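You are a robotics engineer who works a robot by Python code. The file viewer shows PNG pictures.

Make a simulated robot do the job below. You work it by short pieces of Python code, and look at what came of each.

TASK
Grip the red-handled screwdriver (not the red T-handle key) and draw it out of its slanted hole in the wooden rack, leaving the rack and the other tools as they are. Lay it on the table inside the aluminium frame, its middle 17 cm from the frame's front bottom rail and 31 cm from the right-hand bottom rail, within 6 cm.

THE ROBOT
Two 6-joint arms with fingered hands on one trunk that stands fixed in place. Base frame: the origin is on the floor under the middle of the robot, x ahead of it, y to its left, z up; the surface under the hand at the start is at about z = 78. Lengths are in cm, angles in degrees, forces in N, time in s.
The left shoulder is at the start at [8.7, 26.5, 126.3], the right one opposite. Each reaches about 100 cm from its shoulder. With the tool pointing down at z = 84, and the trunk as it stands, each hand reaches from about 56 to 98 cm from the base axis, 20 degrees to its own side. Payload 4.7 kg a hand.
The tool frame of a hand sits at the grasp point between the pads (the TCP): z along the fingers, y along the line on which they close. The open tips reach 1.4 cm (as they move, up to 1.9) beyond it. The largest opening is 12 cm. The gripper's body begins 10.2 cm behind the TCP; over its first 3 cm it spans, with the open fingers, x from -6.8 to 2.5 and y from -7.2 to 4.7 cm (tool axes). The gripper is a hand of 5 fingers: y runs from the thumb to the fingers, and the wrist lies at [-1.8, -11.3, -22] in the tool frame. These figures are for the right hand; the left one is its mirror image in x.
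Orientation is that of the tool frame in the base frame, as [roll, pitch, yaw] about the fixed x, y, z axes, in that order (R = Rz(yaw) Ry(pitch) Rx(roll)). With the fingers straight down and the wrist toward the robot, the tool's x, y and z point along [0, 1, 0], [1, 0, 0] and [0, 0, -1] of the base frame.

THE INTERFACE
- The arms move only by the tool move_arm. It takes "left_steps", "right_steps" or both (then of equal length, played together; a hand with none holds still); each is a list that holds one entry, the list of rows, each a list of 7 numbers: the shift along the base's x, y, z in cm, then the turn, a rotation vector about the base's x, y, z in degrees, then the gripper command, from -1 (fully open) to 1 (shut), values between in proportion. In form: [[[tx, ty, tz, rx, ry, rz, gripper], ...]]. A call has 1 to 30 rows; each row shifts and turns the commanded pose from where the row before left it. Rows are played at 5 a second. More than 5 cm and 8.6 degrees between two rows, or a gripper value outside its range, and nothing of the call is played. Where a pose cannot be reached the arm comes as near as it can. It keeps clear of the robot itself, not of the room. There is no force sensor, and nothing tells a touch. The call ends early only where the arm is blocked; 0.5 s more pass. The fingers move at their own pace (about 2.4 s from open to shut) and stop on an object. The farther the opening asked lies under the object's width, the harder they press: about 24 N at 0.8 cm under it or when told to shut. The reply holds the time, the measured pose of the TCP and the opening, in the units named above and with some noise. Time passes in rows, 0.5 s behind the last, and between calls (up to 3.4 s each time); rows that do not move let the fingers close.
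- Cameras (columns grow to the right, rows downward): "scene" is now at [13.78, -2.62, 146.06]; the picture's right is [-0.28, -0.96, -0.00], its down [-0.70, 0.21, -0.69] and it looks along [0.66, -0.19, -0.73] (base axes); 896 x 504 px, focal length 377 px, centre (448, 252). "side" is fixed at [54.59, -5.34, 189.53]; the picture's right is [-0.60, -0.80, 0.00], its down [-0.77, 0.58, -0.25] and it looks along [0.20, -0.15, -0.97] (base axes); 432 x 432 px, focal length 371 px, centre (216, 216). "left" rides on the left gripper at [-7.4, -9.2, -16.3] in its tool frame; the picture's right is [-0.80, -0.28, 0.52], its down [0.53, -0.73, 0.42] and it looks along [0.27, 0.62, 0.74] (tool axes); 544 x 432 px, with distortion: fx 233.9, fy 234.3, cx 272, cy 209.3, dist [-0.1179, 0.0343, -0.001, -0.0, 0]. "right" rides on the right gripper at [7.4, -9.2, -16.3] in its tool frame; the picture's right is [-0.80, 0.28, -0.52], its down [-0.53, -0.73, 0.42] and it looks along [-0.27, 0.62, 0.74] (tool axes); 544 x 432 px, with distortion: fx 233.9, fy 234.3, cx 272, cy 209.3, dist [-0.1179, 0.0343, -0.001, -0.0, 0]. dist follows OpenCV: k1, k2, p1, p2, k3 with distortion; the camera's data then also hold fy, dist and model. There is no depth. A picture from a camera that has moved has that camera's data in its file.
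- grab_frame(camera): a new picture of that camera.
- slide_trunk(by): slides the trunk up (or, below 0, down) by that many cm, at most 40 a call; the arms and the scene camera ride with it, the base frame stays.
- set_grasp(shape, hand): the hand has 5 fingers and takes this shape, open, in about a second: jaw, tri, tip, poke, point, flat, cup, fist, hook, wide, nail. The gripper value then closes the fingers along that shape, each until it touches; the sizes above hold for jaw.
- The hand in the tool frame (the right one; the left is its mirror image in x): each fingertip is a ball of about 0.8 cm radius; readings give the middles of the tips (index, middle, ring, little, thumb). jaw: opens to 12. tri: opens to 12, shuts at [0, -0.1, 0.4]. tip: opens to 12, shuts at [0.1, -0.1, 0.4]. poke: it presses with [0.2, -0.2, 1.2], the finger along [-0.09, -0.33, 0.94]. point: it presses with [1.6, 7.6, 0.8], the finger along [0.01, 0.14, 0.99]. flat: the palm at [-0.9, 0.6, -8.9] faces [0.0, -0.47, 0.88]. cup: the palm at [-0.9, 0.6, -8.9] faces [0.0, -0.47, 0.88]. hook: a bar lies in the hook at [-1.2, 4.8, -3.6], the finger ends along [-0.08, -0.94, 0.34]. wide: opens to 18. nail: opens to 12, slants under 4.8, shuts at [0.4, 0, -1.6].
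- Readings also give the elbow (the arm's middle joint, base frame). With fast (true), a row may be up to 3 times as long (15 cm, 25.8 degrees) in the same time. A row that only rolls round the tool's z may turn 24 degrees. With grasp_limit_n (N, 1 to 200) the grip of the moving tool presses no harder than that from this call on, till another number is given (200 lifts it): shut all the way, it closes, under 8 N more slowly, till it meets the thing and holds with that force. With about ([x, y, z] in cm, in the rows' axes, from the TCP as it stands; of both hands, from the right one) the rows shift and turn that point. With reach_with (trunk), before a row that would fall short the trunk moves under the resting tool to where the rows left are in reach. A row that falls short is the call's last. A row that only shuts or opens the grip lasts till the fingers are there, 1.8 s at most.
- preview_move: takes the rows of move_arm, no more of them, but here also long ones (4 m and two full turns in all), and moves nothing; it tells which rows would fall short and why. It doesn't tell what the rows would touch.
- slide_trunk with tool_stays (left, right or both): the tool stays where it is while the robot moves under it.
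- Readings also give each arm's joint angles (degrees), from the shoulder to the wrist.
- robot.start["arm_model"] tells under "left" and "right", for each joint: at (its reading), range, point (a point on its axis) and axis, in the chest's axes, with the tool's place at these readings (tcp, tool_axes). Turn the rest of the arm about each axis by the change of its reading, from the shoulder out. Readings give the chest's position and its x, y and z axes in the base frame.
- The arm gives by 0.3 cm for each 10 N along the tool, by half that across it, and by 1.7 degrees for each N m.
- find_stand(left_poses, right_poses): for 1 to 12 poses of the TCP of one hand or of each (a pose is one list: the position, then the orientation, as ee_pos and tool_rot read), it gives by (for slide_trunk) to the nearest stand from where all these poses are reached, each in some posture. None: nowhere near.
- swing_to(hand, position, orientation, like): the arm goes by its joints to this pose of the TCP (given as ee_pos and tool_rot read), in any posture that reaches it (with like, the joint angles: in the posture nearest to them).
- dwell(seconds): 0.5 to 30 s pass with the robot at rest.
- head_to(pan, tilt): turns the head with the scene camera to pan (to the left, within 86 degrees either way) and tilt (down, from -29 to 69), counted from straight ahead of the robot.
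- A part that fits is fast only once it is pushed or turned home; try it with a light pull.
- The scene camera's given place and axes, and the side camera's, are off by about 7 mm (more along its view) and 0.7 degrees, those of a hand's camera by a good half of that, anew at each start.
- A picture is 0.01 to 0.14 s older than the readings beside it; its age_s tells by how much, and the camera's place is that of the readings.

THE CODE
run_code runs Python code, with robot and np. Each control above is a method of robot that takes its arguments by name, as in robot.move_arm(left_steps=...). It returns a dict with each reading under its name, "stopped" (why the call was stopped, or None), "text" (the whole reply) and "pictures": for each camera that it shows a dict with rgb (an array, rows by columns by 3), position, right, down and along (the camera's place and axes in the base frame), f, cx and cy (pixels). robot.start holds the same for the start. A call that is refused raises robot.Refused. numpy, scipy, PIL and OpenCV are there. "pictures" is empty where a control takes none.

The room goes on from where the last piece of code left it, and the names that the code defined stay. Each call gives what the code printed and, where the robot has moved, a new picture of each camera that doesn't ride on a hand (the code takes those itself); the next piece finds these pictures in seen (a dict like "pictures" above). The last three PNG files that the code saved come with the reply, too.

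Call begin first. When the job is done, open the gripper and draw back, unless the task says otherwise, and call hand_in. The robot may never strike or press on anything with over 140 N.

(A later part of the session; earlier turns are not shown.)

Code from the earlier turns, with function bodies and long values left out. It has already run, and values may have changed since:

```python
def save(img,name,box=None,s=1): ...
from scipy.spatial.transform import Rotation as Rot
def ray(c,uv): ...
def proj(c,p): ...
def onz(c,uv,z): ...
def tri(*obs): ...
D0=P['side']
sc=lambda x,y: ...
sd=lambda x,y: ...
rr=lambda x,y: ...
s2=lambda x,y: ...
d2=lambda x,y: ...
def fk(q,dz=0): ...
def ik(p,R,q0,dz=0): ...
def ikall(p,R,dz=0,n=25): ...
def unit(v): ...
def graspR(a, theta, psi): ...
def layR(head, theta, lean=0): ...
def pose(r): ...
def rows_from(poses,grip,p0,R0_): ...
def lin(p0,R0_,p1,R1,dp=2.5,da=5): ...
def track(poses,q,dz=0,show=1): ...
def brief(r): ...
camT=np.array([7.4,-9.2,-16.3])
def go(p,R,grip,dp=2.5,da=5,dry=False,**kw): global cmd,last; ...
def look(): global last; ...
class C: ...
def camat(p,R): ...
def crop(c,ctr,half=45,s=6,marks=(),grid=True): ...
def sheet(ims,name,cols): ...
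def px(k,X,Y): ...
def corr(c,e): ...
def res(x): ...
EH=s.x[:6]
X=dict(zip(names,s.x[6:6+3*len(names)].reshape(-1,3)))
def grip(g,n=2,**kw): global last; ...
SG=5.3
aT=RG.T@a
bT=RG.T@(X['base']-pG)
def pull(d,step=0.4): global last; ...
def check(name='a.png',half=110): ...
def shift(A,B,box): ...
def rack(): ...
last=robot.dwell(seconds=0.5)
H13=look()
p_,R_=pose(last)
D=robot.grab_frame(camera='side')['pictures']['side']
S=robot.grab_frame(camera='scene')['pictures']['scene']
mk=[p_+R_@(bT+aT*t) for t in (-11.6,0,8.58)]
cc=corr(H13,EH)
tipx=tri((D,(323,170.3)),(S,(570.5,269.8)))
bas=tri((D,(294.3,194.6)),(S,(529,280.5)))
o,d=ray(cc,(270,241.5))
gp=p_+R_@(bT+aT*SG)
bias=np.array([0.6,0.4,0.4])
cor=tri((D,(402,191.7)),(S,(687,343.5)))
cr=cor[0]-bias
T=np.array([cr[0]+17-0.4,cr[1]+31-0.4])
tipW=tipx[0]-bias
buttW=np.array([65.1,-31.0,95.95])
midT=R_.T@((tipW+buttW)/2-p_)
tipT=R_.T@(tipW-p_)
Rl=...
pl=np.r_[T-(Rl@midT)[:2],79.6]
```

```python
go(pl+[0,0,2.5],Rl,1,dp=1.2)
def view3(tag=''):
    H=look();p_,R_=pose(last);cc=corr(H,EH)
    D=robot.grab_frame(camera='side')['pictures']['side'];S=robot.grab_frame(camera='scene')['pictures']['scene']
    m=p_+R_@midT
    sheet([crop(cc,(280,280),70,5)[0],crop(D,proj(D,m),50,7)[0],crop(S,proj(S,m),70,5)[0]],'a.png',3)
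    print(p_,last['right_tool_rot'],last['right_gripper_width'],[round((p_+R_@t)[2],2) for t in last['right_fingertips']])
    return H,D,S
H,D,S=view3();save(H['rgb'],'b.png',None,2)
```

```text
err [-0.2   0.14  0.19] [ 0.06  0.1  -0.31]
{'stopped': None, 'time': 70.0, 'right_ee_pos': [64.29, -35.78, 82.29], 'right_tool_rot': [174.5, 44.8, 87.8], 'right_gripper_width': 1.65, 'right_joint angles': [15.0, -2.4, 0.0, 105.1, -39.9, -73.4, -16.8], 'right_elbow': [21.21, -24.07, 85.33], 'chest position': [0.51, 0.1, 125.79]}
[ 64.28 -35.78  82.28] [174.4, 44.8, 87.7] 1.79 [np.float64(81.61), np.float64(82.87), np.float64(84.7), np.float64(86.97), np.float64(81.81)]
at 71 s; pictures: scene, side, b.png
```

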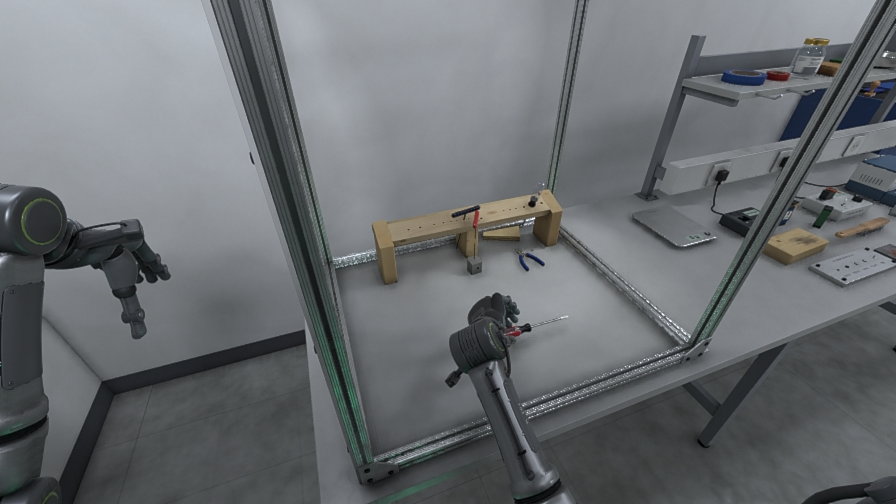

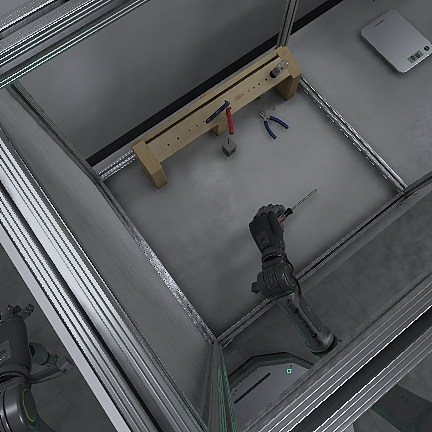

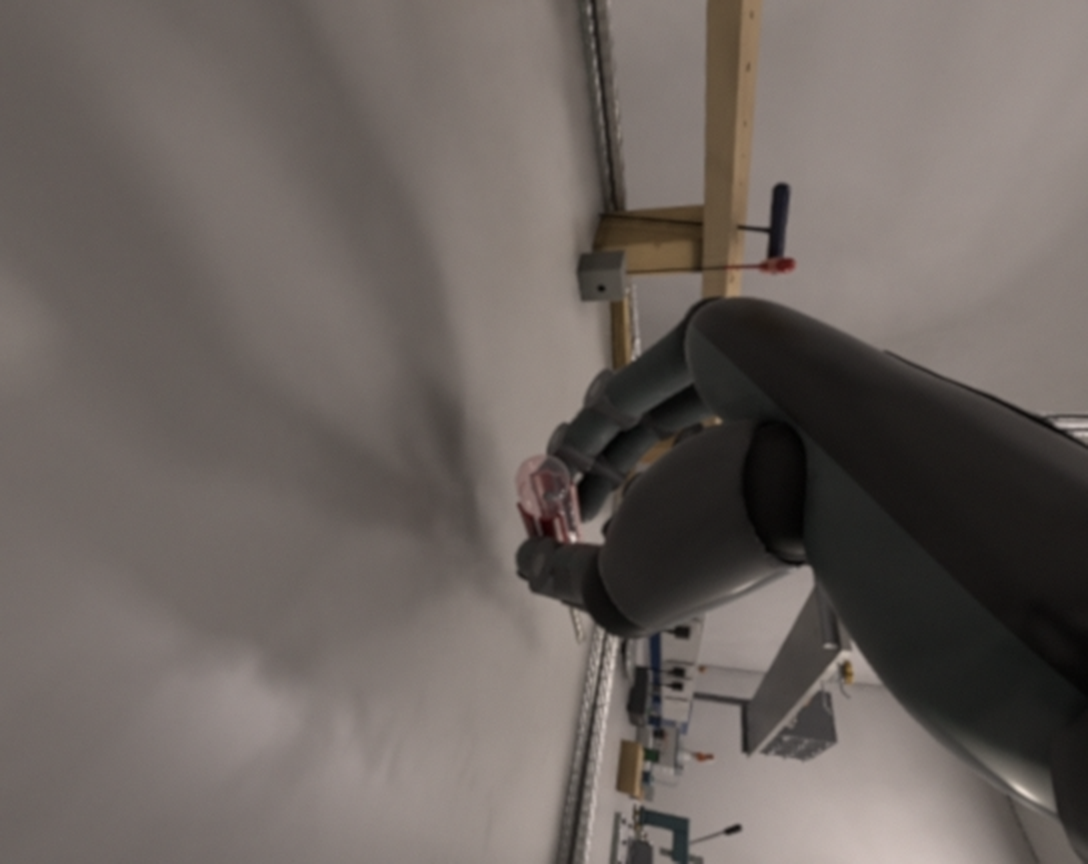

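```python
def dz(d,g=1,step=0.3):
    global last
    n=int(np.ceil(abs(d)/step))
    last=robot.move_arm(right_steps=[[[0,0,d/n,0,0,0,g]]*n])
    if last['stopped']:print(last['text'])
ims=[]
for d in (-1.6,-0.5,-0.4):
    dz(d);H=look();p_,R_=pose(last)
    print(p_,last['right_tool_rot'],last['right_gripper_width'],[float(round((p_+R_@t)[2],2)) for t in last['right_fingertips']])
    ims.append(crop(H,(275,275),55,5)[0])
sheet(ims,'a.png',3)
```

```text
[ 64.54 -35.96  80.74] [174.6, 44.8, 87.9] 1.79 [80.07, 81.33, 83.15, 85.42, 80.28]
[ 64.4  -35.99  80.13] [174.3, 44.8, 87.8] 1.79 [79.47, 80.72, 82.55, 84.82, 79.66]
[ 64.48 -35.96  79.77] [174.3, 44.8, 87.8] 1.79 [79.11, 80.42, 82.19, 84.46, 79.3]
at 75 s; pictures: scene, side, a.png
```

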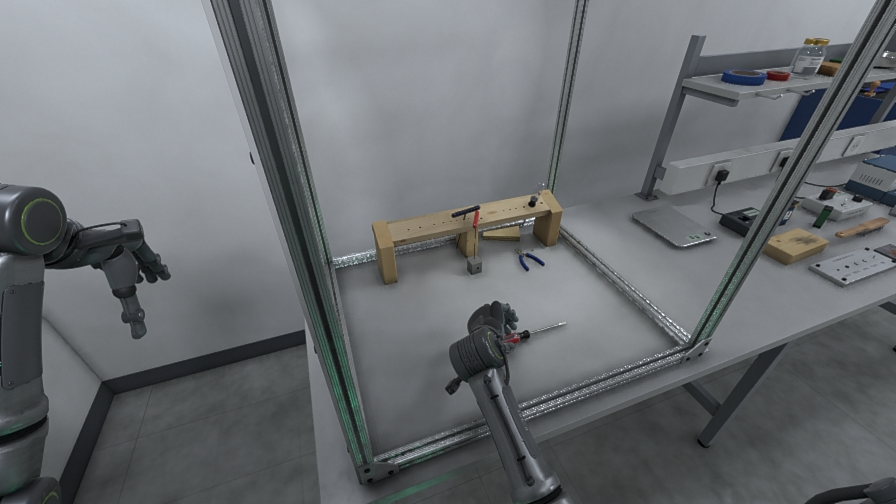

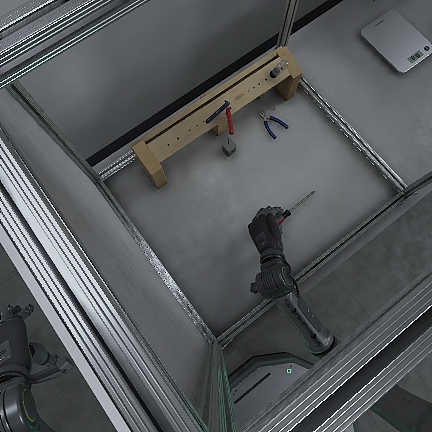

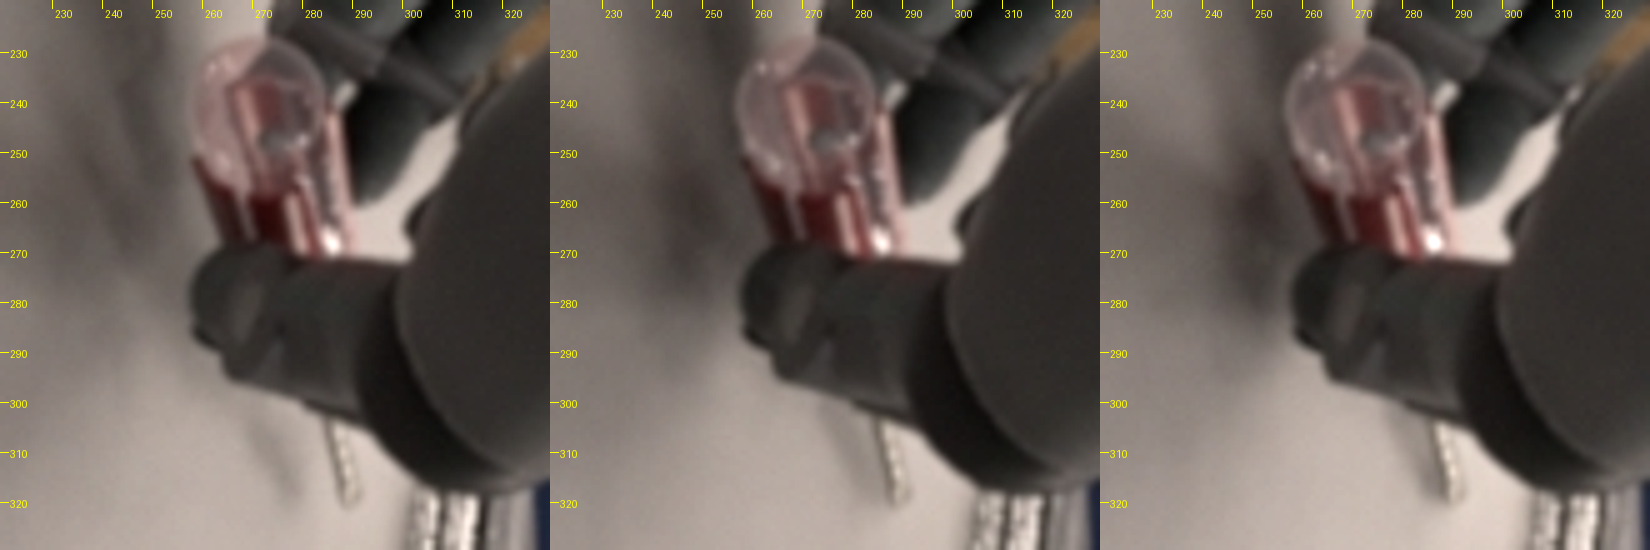

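```python
ims=[ims[-1]]
for d in (-0.25,-0.2):
    dz(d);H=look();p_,R_=pose(last)
    print(p_,last['right_tool_rot'],last['right_gripper_width'],[float(round((p_+R_@t)[2],2)) for t in last['right_fingertips']])
    ims.append(crop(H,(275,275),55,5)[0])
sheet(ims,'a.png',3)
```

```text
[ 64.39 -35.97  79.59] [174.2, 44.9, 87.7] 1.79 [78.93, 80.25, 82.01, 84.28, 79.12]
[ 64.49 -35.88  79.56] [173.9, 44.9, 87.5] 1.79 [78.9, 80.3, 81.99, 84.26, 79.08]
at 77 s; pictures: scene, side, a.png
```

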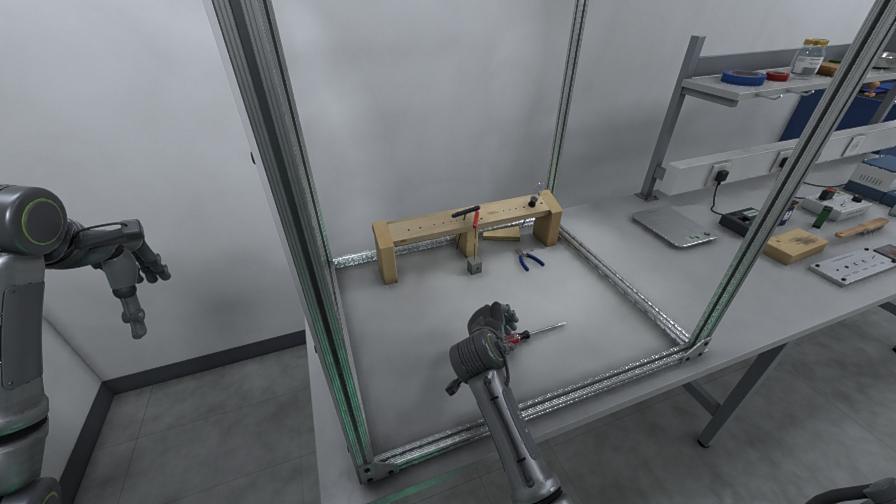

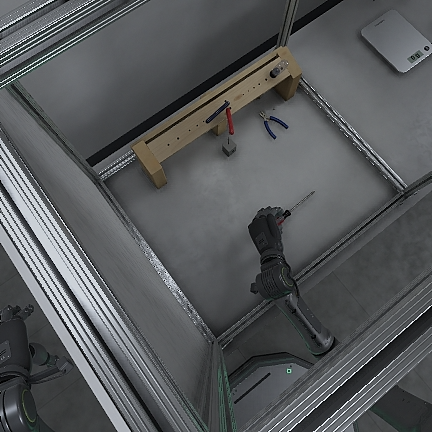

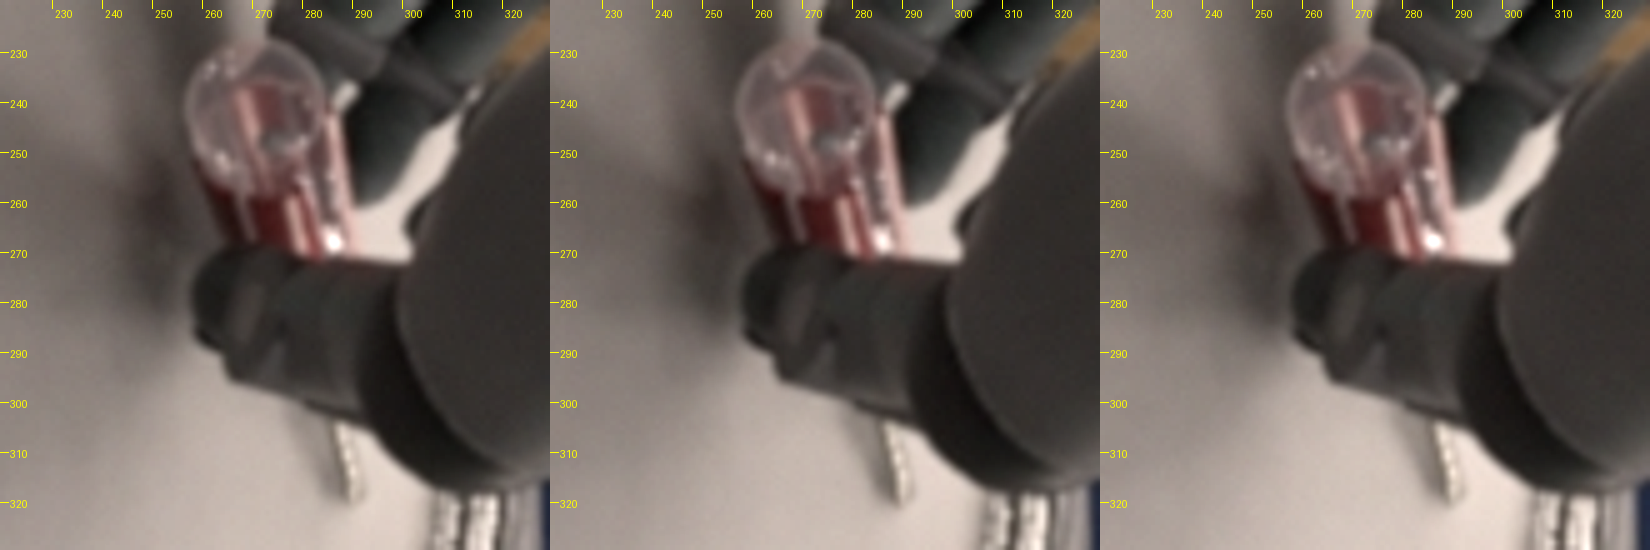

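```python
dz(0.22)
grip(1,2,grasp_limit_n=4)
ims=[]
for w in (2.3,2.9,3.6):
    grip(1-w/6,4)
    H=look();ims.append(crop(H,(275,275),55,5)[0])
sheet(ims,'a.png',3)
```

```text
None 1.77 [[0.73, 1.68, 0.38], [-1.36, 1.56, 0.48], [-3.32, 1.3, 0.02], [-5.11, 1.49, -1.39], [0.0, -1.89, 0.34]] [64.44, -35.86, 79.6] [174.3, 44.8, 87.8]
None 2.24 [[0.71, 2.07, 0.41], [-1.31, 1.93, 0.41], [-3.27, 1.51, 0.0], [-5.07, 1.86, -1.37], [-0.02, -2.11, 0.39]] [64.43, -35.97, 79.53] [174.3, 44.8, 87.8]
None 2.83 [[0.63, 2.54, 0.51], [-1.28, 2.18, 0.38], [-3.29, 1.78, 0.02], [-5.09, 2.06, -1.46], [0.01, -2.45, 0.37]] [64.46, -35.93, 79.52] [174.2, 44.7, 87.8]
None 3.58 [[0.73, 2.99, 0.48], [-1.3, 2.63, 0.31], [-3.28, 2.75, 0.02], [-5.02, 2.84, -1.41], [-0.04, -2.74, 0.38]] [64.48, -35.89, 79.67] [174.1, 44.7, 87.8]
at 84 s; pictures: scene, side, a.png
```

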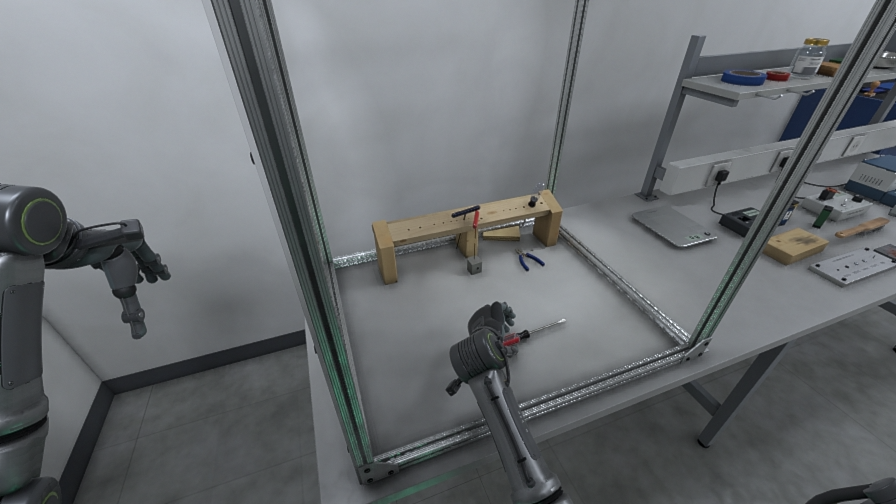

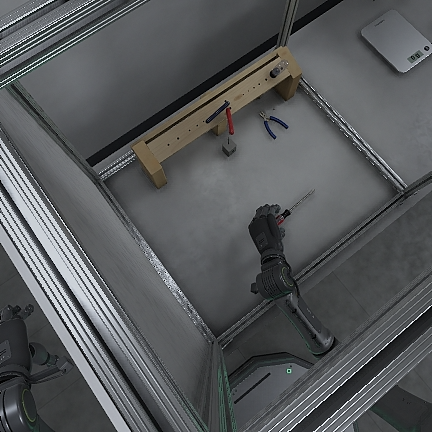

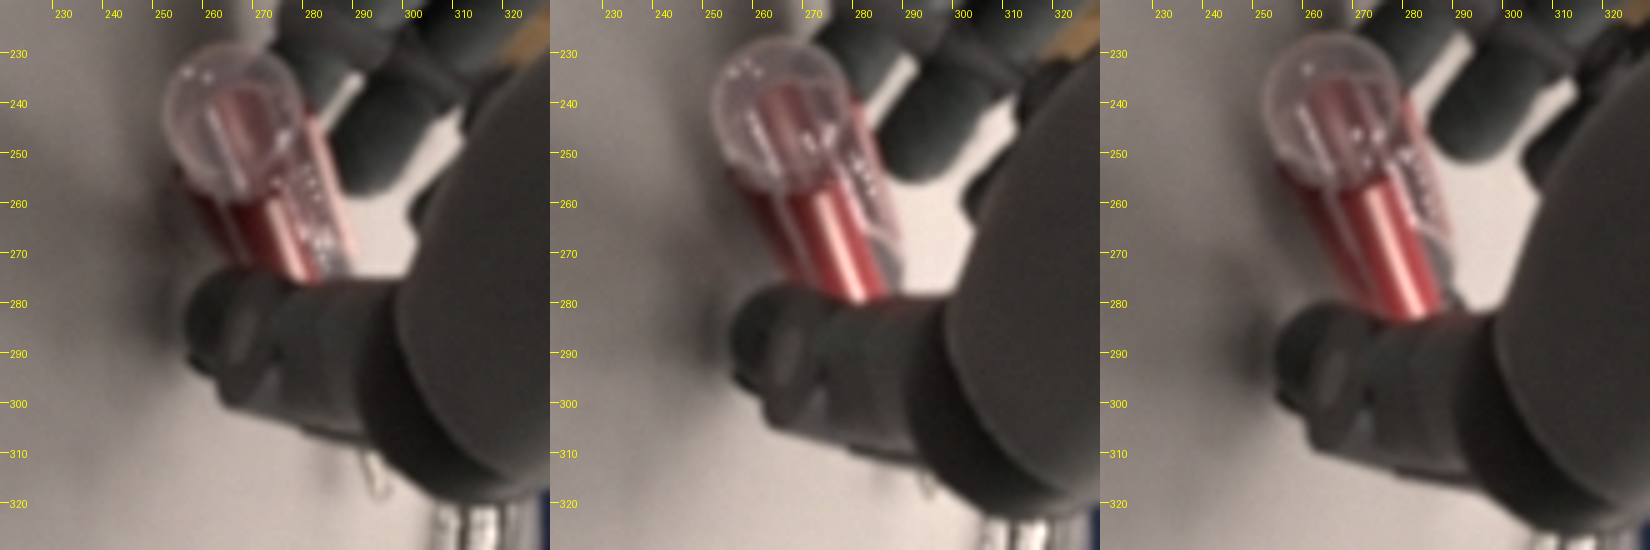

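```python
dz(0.4,1-3.6/6)
grip(1-6.5/6,4)
ims=[crop(look(),(275,275),55,5)[0]]
last=robot.dwell(seconds=2)
ims.append(crop(look(),(275,275),55,5)[0])
dz(4,1-6.5/6,0.6)
dz(11,-1,1.5)
H=look();ims.append(crop(H,(220,275),55,5)[0]);sheet(ims,'a.png',3);save(H['rgb'],'b.png',None,2);brief(last)
```

```text
None 6.32 [[0.67, 4.1, 0.5], [-1.25, 4.07, 0.4], [-3.29, 4.15, 0.0], [-4.96, 4.46, -1.56], [-0.08, -4.2, 0.39]] [64.45, -35.98, 79.86] [174.3, 44.8, 87.8]
{'stopped': None, 'time': 94.6, 'right_ee_pos': [64.61, -35.93, 95.12], 'right_tool_rot': [174.5, 44.8, 87.9], 'right_gripper_width': 11.32, 'right_joint angles': [24.9, 1.0, 0.0, 116.7, -36.5, -92.5, -26.6], 'right_elbow': [27.87, -26.11, 88.33], 'chest position': [0.49, -0.05, 125.69]}
at 95 s; pictures: scene, side, a.png, b.png
```

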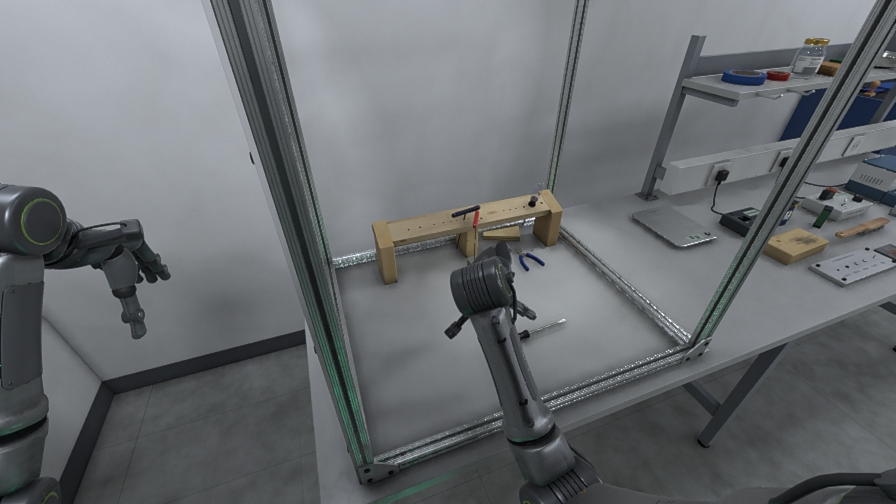

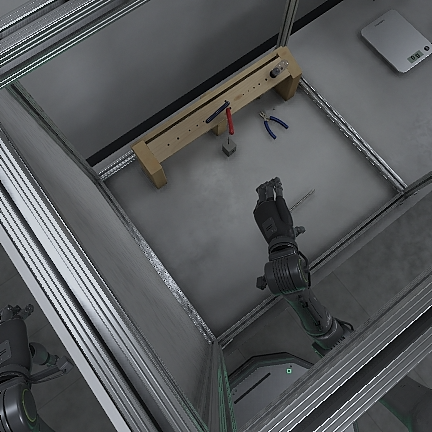

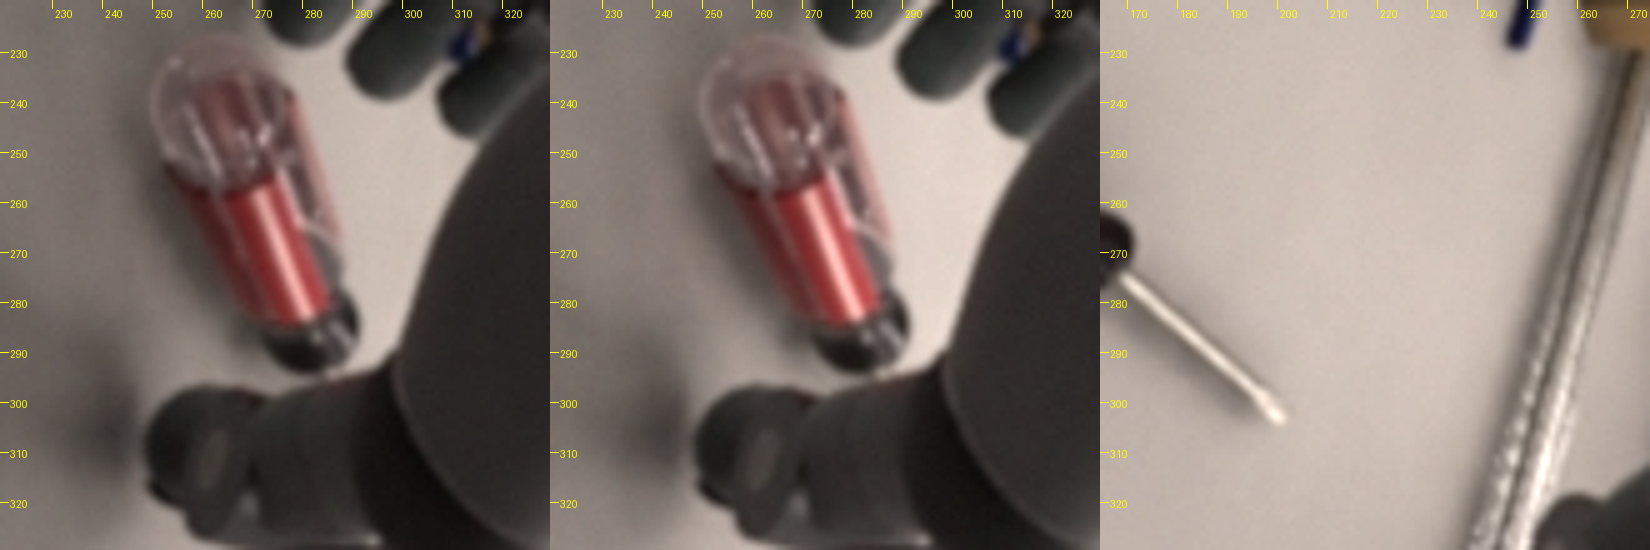

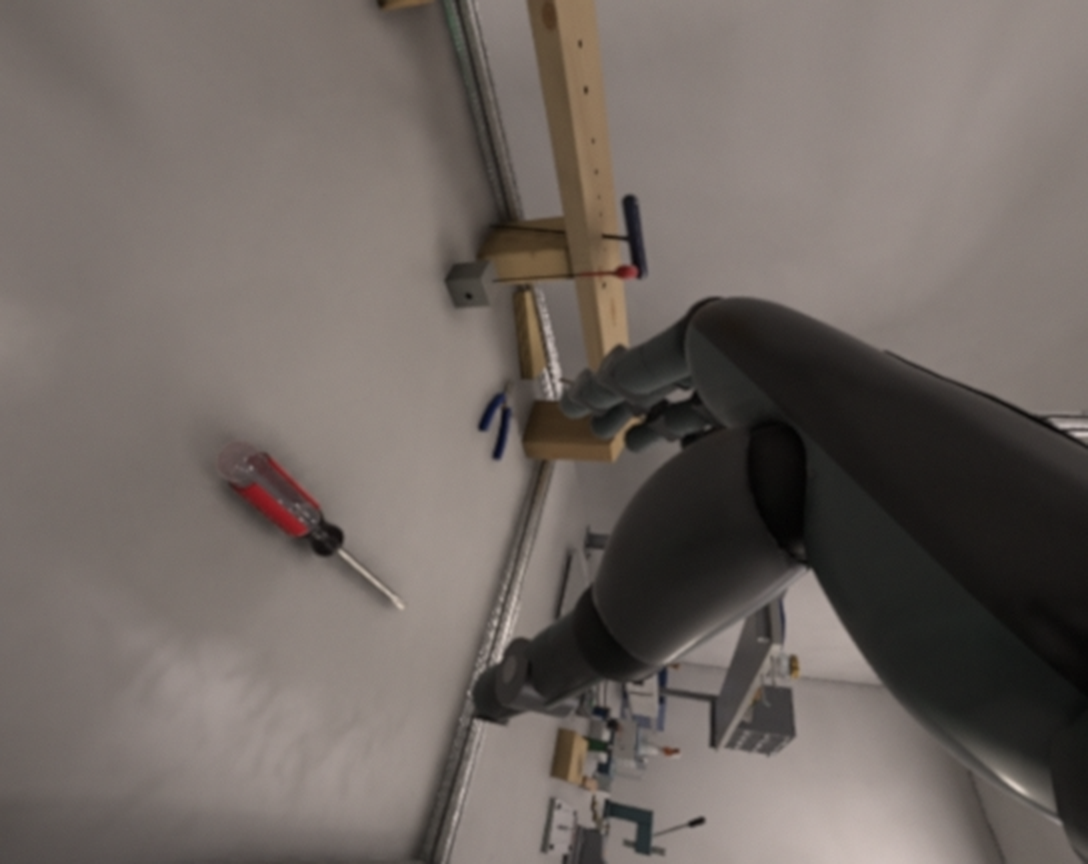

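```python
Hf=H
ps,Rs=pose(robot.start)
Rm=layR(-88,60,0)
p0,R0_=pose(last)
path=lin(p0,R0_,np.array([60,-48,102.]),Rot.from_euler('xyz',[180,10,90],degrees=True).as_matrix(),1.5,4)
path+=lin(*path[-1],ps,Rs,1.0,3)
track(path,np.array(last['right_joint angles']),0.2,2)
rows=rows_from(path,-1,p0,R0_);print(len(rows),robot.preview_move(right_steps=[rows[:30]])['text'])
```

```text
0 [ 64.1 -37.1  95.8] [ 26.   6.   0. 118. -30. -98. -24.] e0.00 elb [ 29. -29.  89.] wr [ 51. -24. 113.]
2 [ 63.2 -39.6  97.2] [  28.   15.    0.  120.  -16. -106.  -16.] e0.00 elb [ 31. -36.  91.] wr [ 51. -29. 116.]
4 [ 62.3 -42.   98.6] [  28.   26.    0.  122.    1. -110.   -4.] e0.00 elb [ 31. -43.  94.] wr [ 50. -34. 119.]
6 [ 61.4 -44.4  99.9] [  28.   37.    0.  121.   18. -109.    8.] e0.00 elb [ 30. -51.  98.] wr [ 50. -38. 121.]
8 [ 60.5 -46.8 101.3] [  26.   48.    0.  120.   35. -104.   18.] e0.00 elb [ 27. -57. 103.] wr [ 49. -43. 123.]
10 [ 59.2 -48.2 102.3] [ 24.  56.   0. 119.  44. -98.  24.] e0.00 elb [ 25. -61. 106.] wr [ 48. -46. 124.]
12 [ 57.5 -48.7 103. ] [ 22.  61.   0. 121.  49. -95.  27.] e0.00 elb [ 22. -63. 108.] wr [ 46. -48. 125.]
14 [ 55.8 -49.2 103.6] [ 19.  66.   0. 122.  54. -90.  31.] e0.00 elb [ 20. -65. 111.] wr [ 45. -49. 126.]
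16 [ 54.2 -49.7 104.3] [ 16.  72.   0. 124.  59. -85.  34.] e0.00 elb [ 18. -67. 114.] wr [ 43. -50. 126.]
18 [ 52.5 -50.2 104.9] [ 12.  79.   0. 125.  63. -78.  37.] e0.00 elb [ 15. -68. 119.] wr [ 41. -51. 127.]
20 [ 50.9 -50.6 105.6] [  6.  88.   0. 126.  67. -68.  40.] e0.00 elb [ 12. -69. 124.] wr [ 40. -52. 128.]
22 [ 49.2 -51.1 106.2] [ -5. 102.   0. 126.  71. -50.  46.] e0.00 elb [ 10. -68. 134.] wr [ 38. -53. 128.]
23 every row is in reach
right fingertips at the last pose, as now bent (base frame): [[55.8, -50.5, 105.5], [55.9, -52.5, 105.4], [56.0, -54.5, 105.8], [55.8, -56.3, 108.1], [42.1, -51.2, 105.7]]
at 97 s; pictures: scene, side
```

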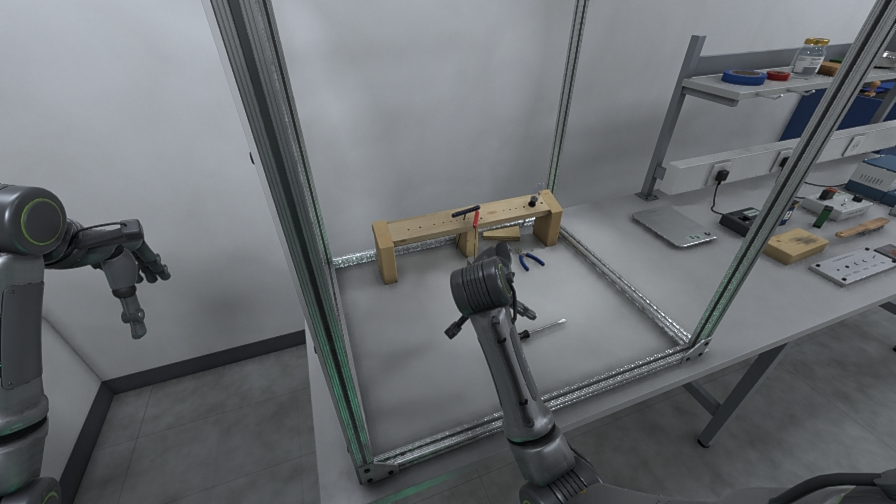

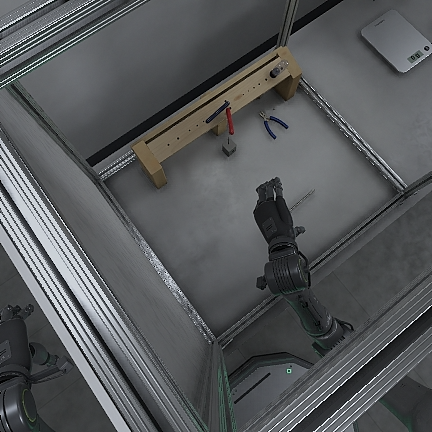

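```python
last=robot.move_arm(right_steps=[rows]);brief(last)
last=robot.dwell(seconds=2)
D=rack();S=robot.grab_frame(camera='scene')['pictures']['scene']
sheet([crop(D0,(215,120),90,5,grid=False)[0],crop(D,(215,120),90,5,grid=False)[0]],'a.png',2)
sheet([crop(D,(290,212),45,8)[0],crop(S,(528,335),60,6)[0]],'b.png',2)
cc=corr(Hf,EH)
tp=onz(cc,(201.5,304),79.0);bt=onz(cc,(118,231),79.15);u=unit(bt-tp);bt=bt+u*1.1
print(tp,bt,(tp+bt)/2,'from rails',(tp+bt)[:2]/2-cr[:2])
```

```text
{'stopped': None, 'time': 104.2, 'right_ee_pos': [49.27, -51.23, 105.8], 'right_tool_rot': [179.9, -0.3, 90.2], 'right_gripper_width': 11.32, 'right_joint angles': [-10.8, 107.8, 0.0, 126.8, 68.8, -42.5, 50.7], 'right_elbow': [9.92, -67.24, 138.11], 'chest position': [0.37, -0.14, 125.76]}
ltop (array([0.4 , 0.82]), 0.915); hl (array([0.32, 0.95]), 0.725); lfoot (array([0.64, 0.81]), 0.991); rtop (array([-0.12, -0.09]), 0.987); rfoot (array([-0.21, -0.06]), 0.997); holes (array([-0.06,  0.27]), 0.985); redT (array([0.27, 0.62]), 0.99); pl (array([ 0.01, -0.01]), 1.0); scale (array([-0.01, -0.02]), 0.999); 
[ 65.43 -53.59  79.  ] [ 64.16 -32.35  79.16] [ 64.79 -42.97  79.08] from rails [16.52 30.1 ]
at 106 s; pictures: scene, side, a.png, b.png
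```

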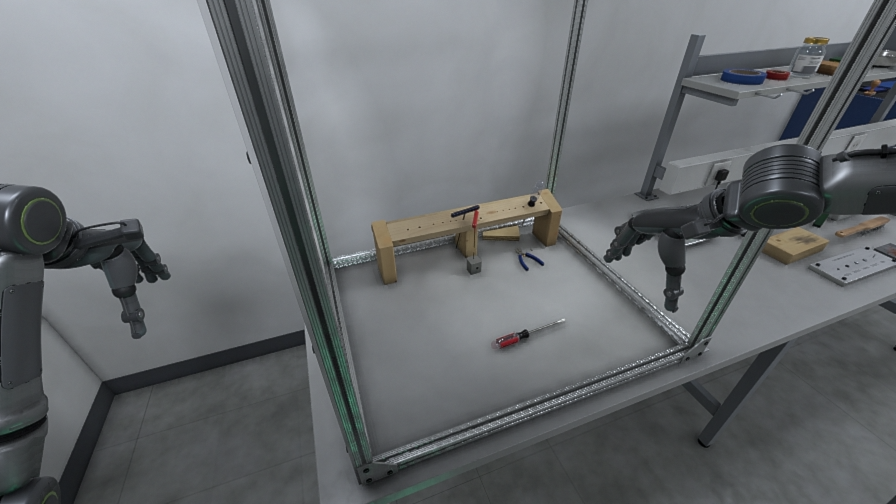

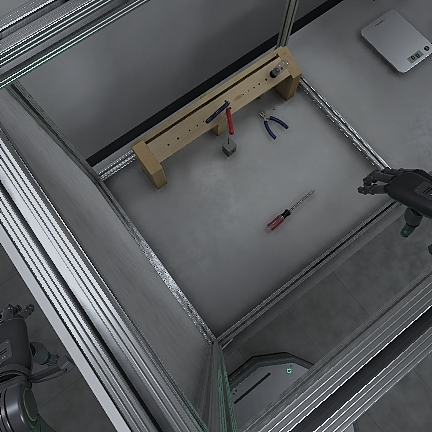

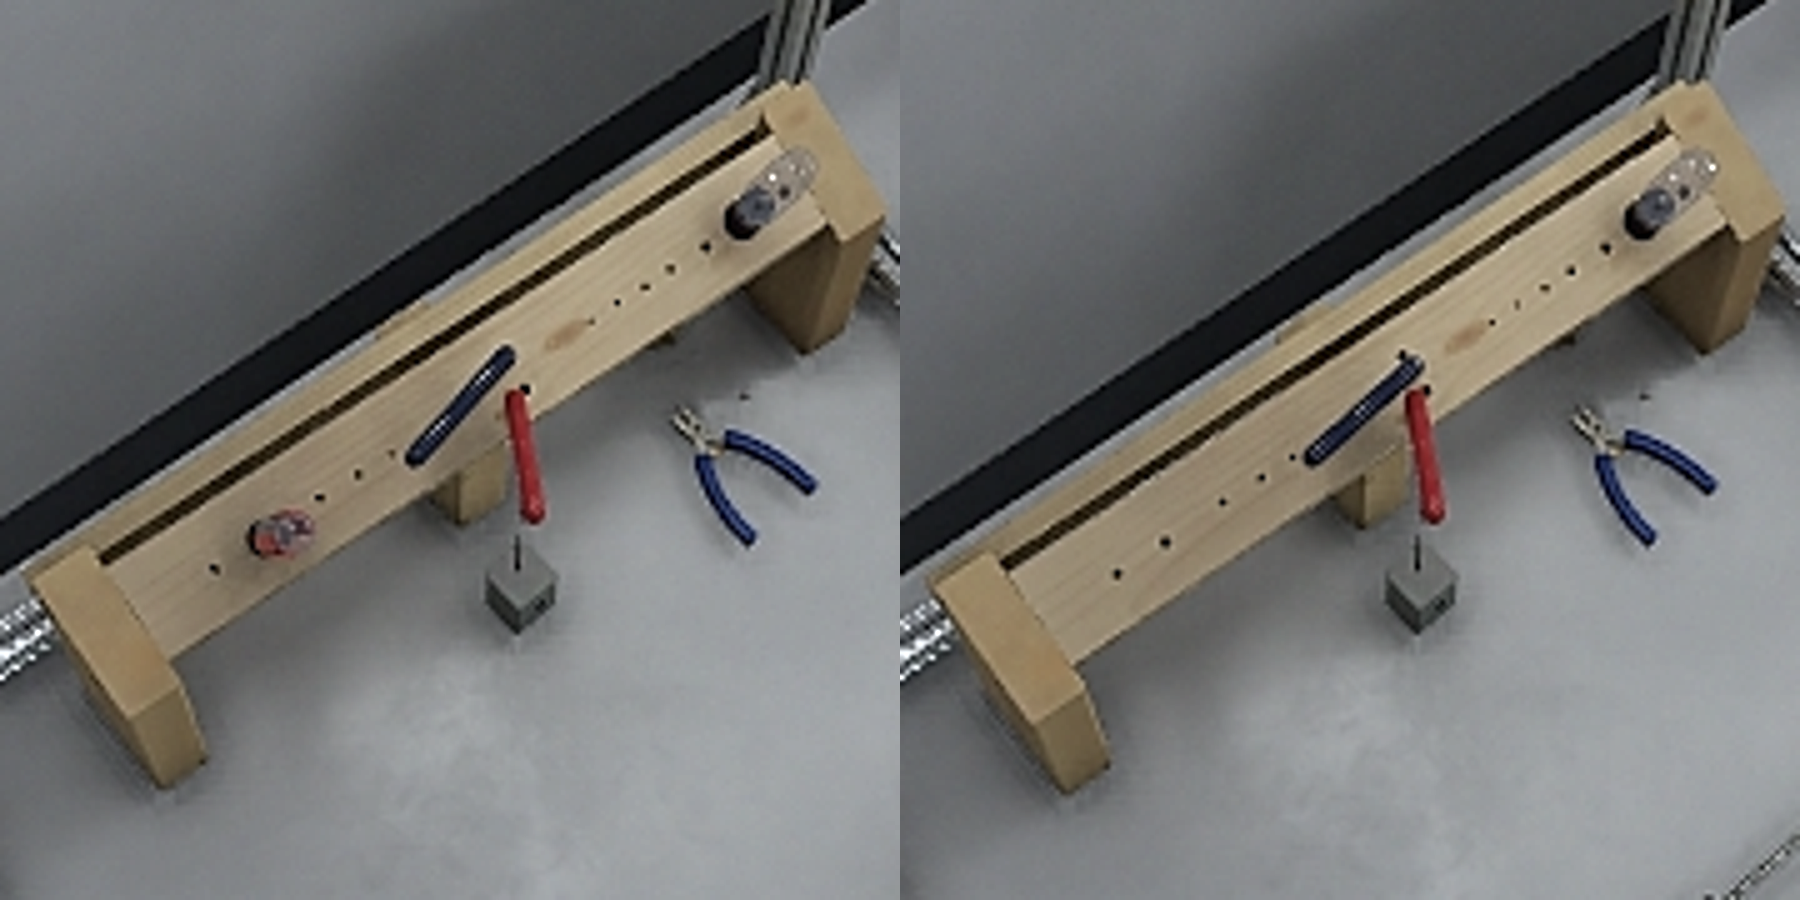

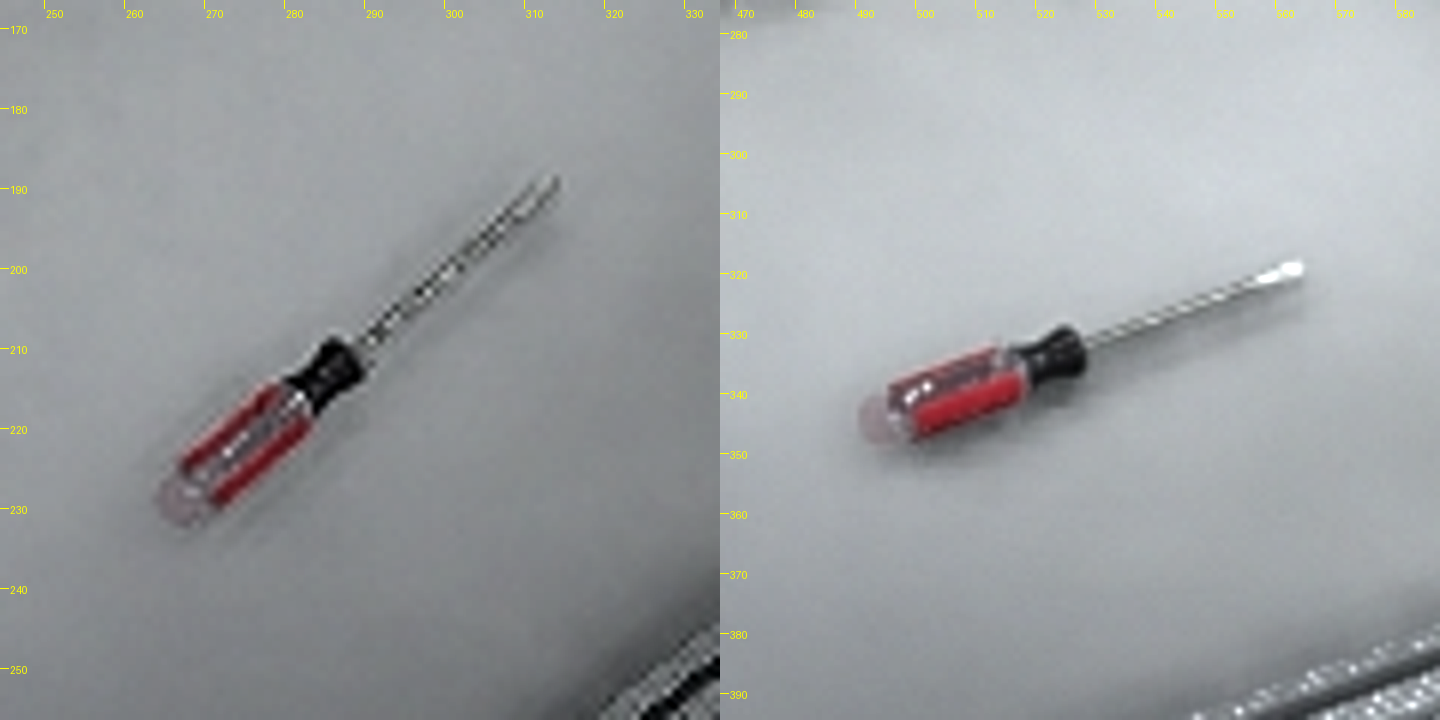

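```python
t1=tri((D,(314,189)),(S,(564.5,318.7)));b1=tri((D,(264.7,231)),(S,(490.7,345.5)))
print(t1,b1,(t1[0]+b1[0])/2-cor[0])
```

```text
(array([ 66.04, -52.65,  79.56]), [0.5, 0.7]) (array([ 64.95, -32.04,  79.16]), [0.7, 0.9]) [16.62 30.33 -2.17]
at 106 s; pictures: none, as the robot has not moved
```

Request:
hand_in()

```text
Handed in.
```

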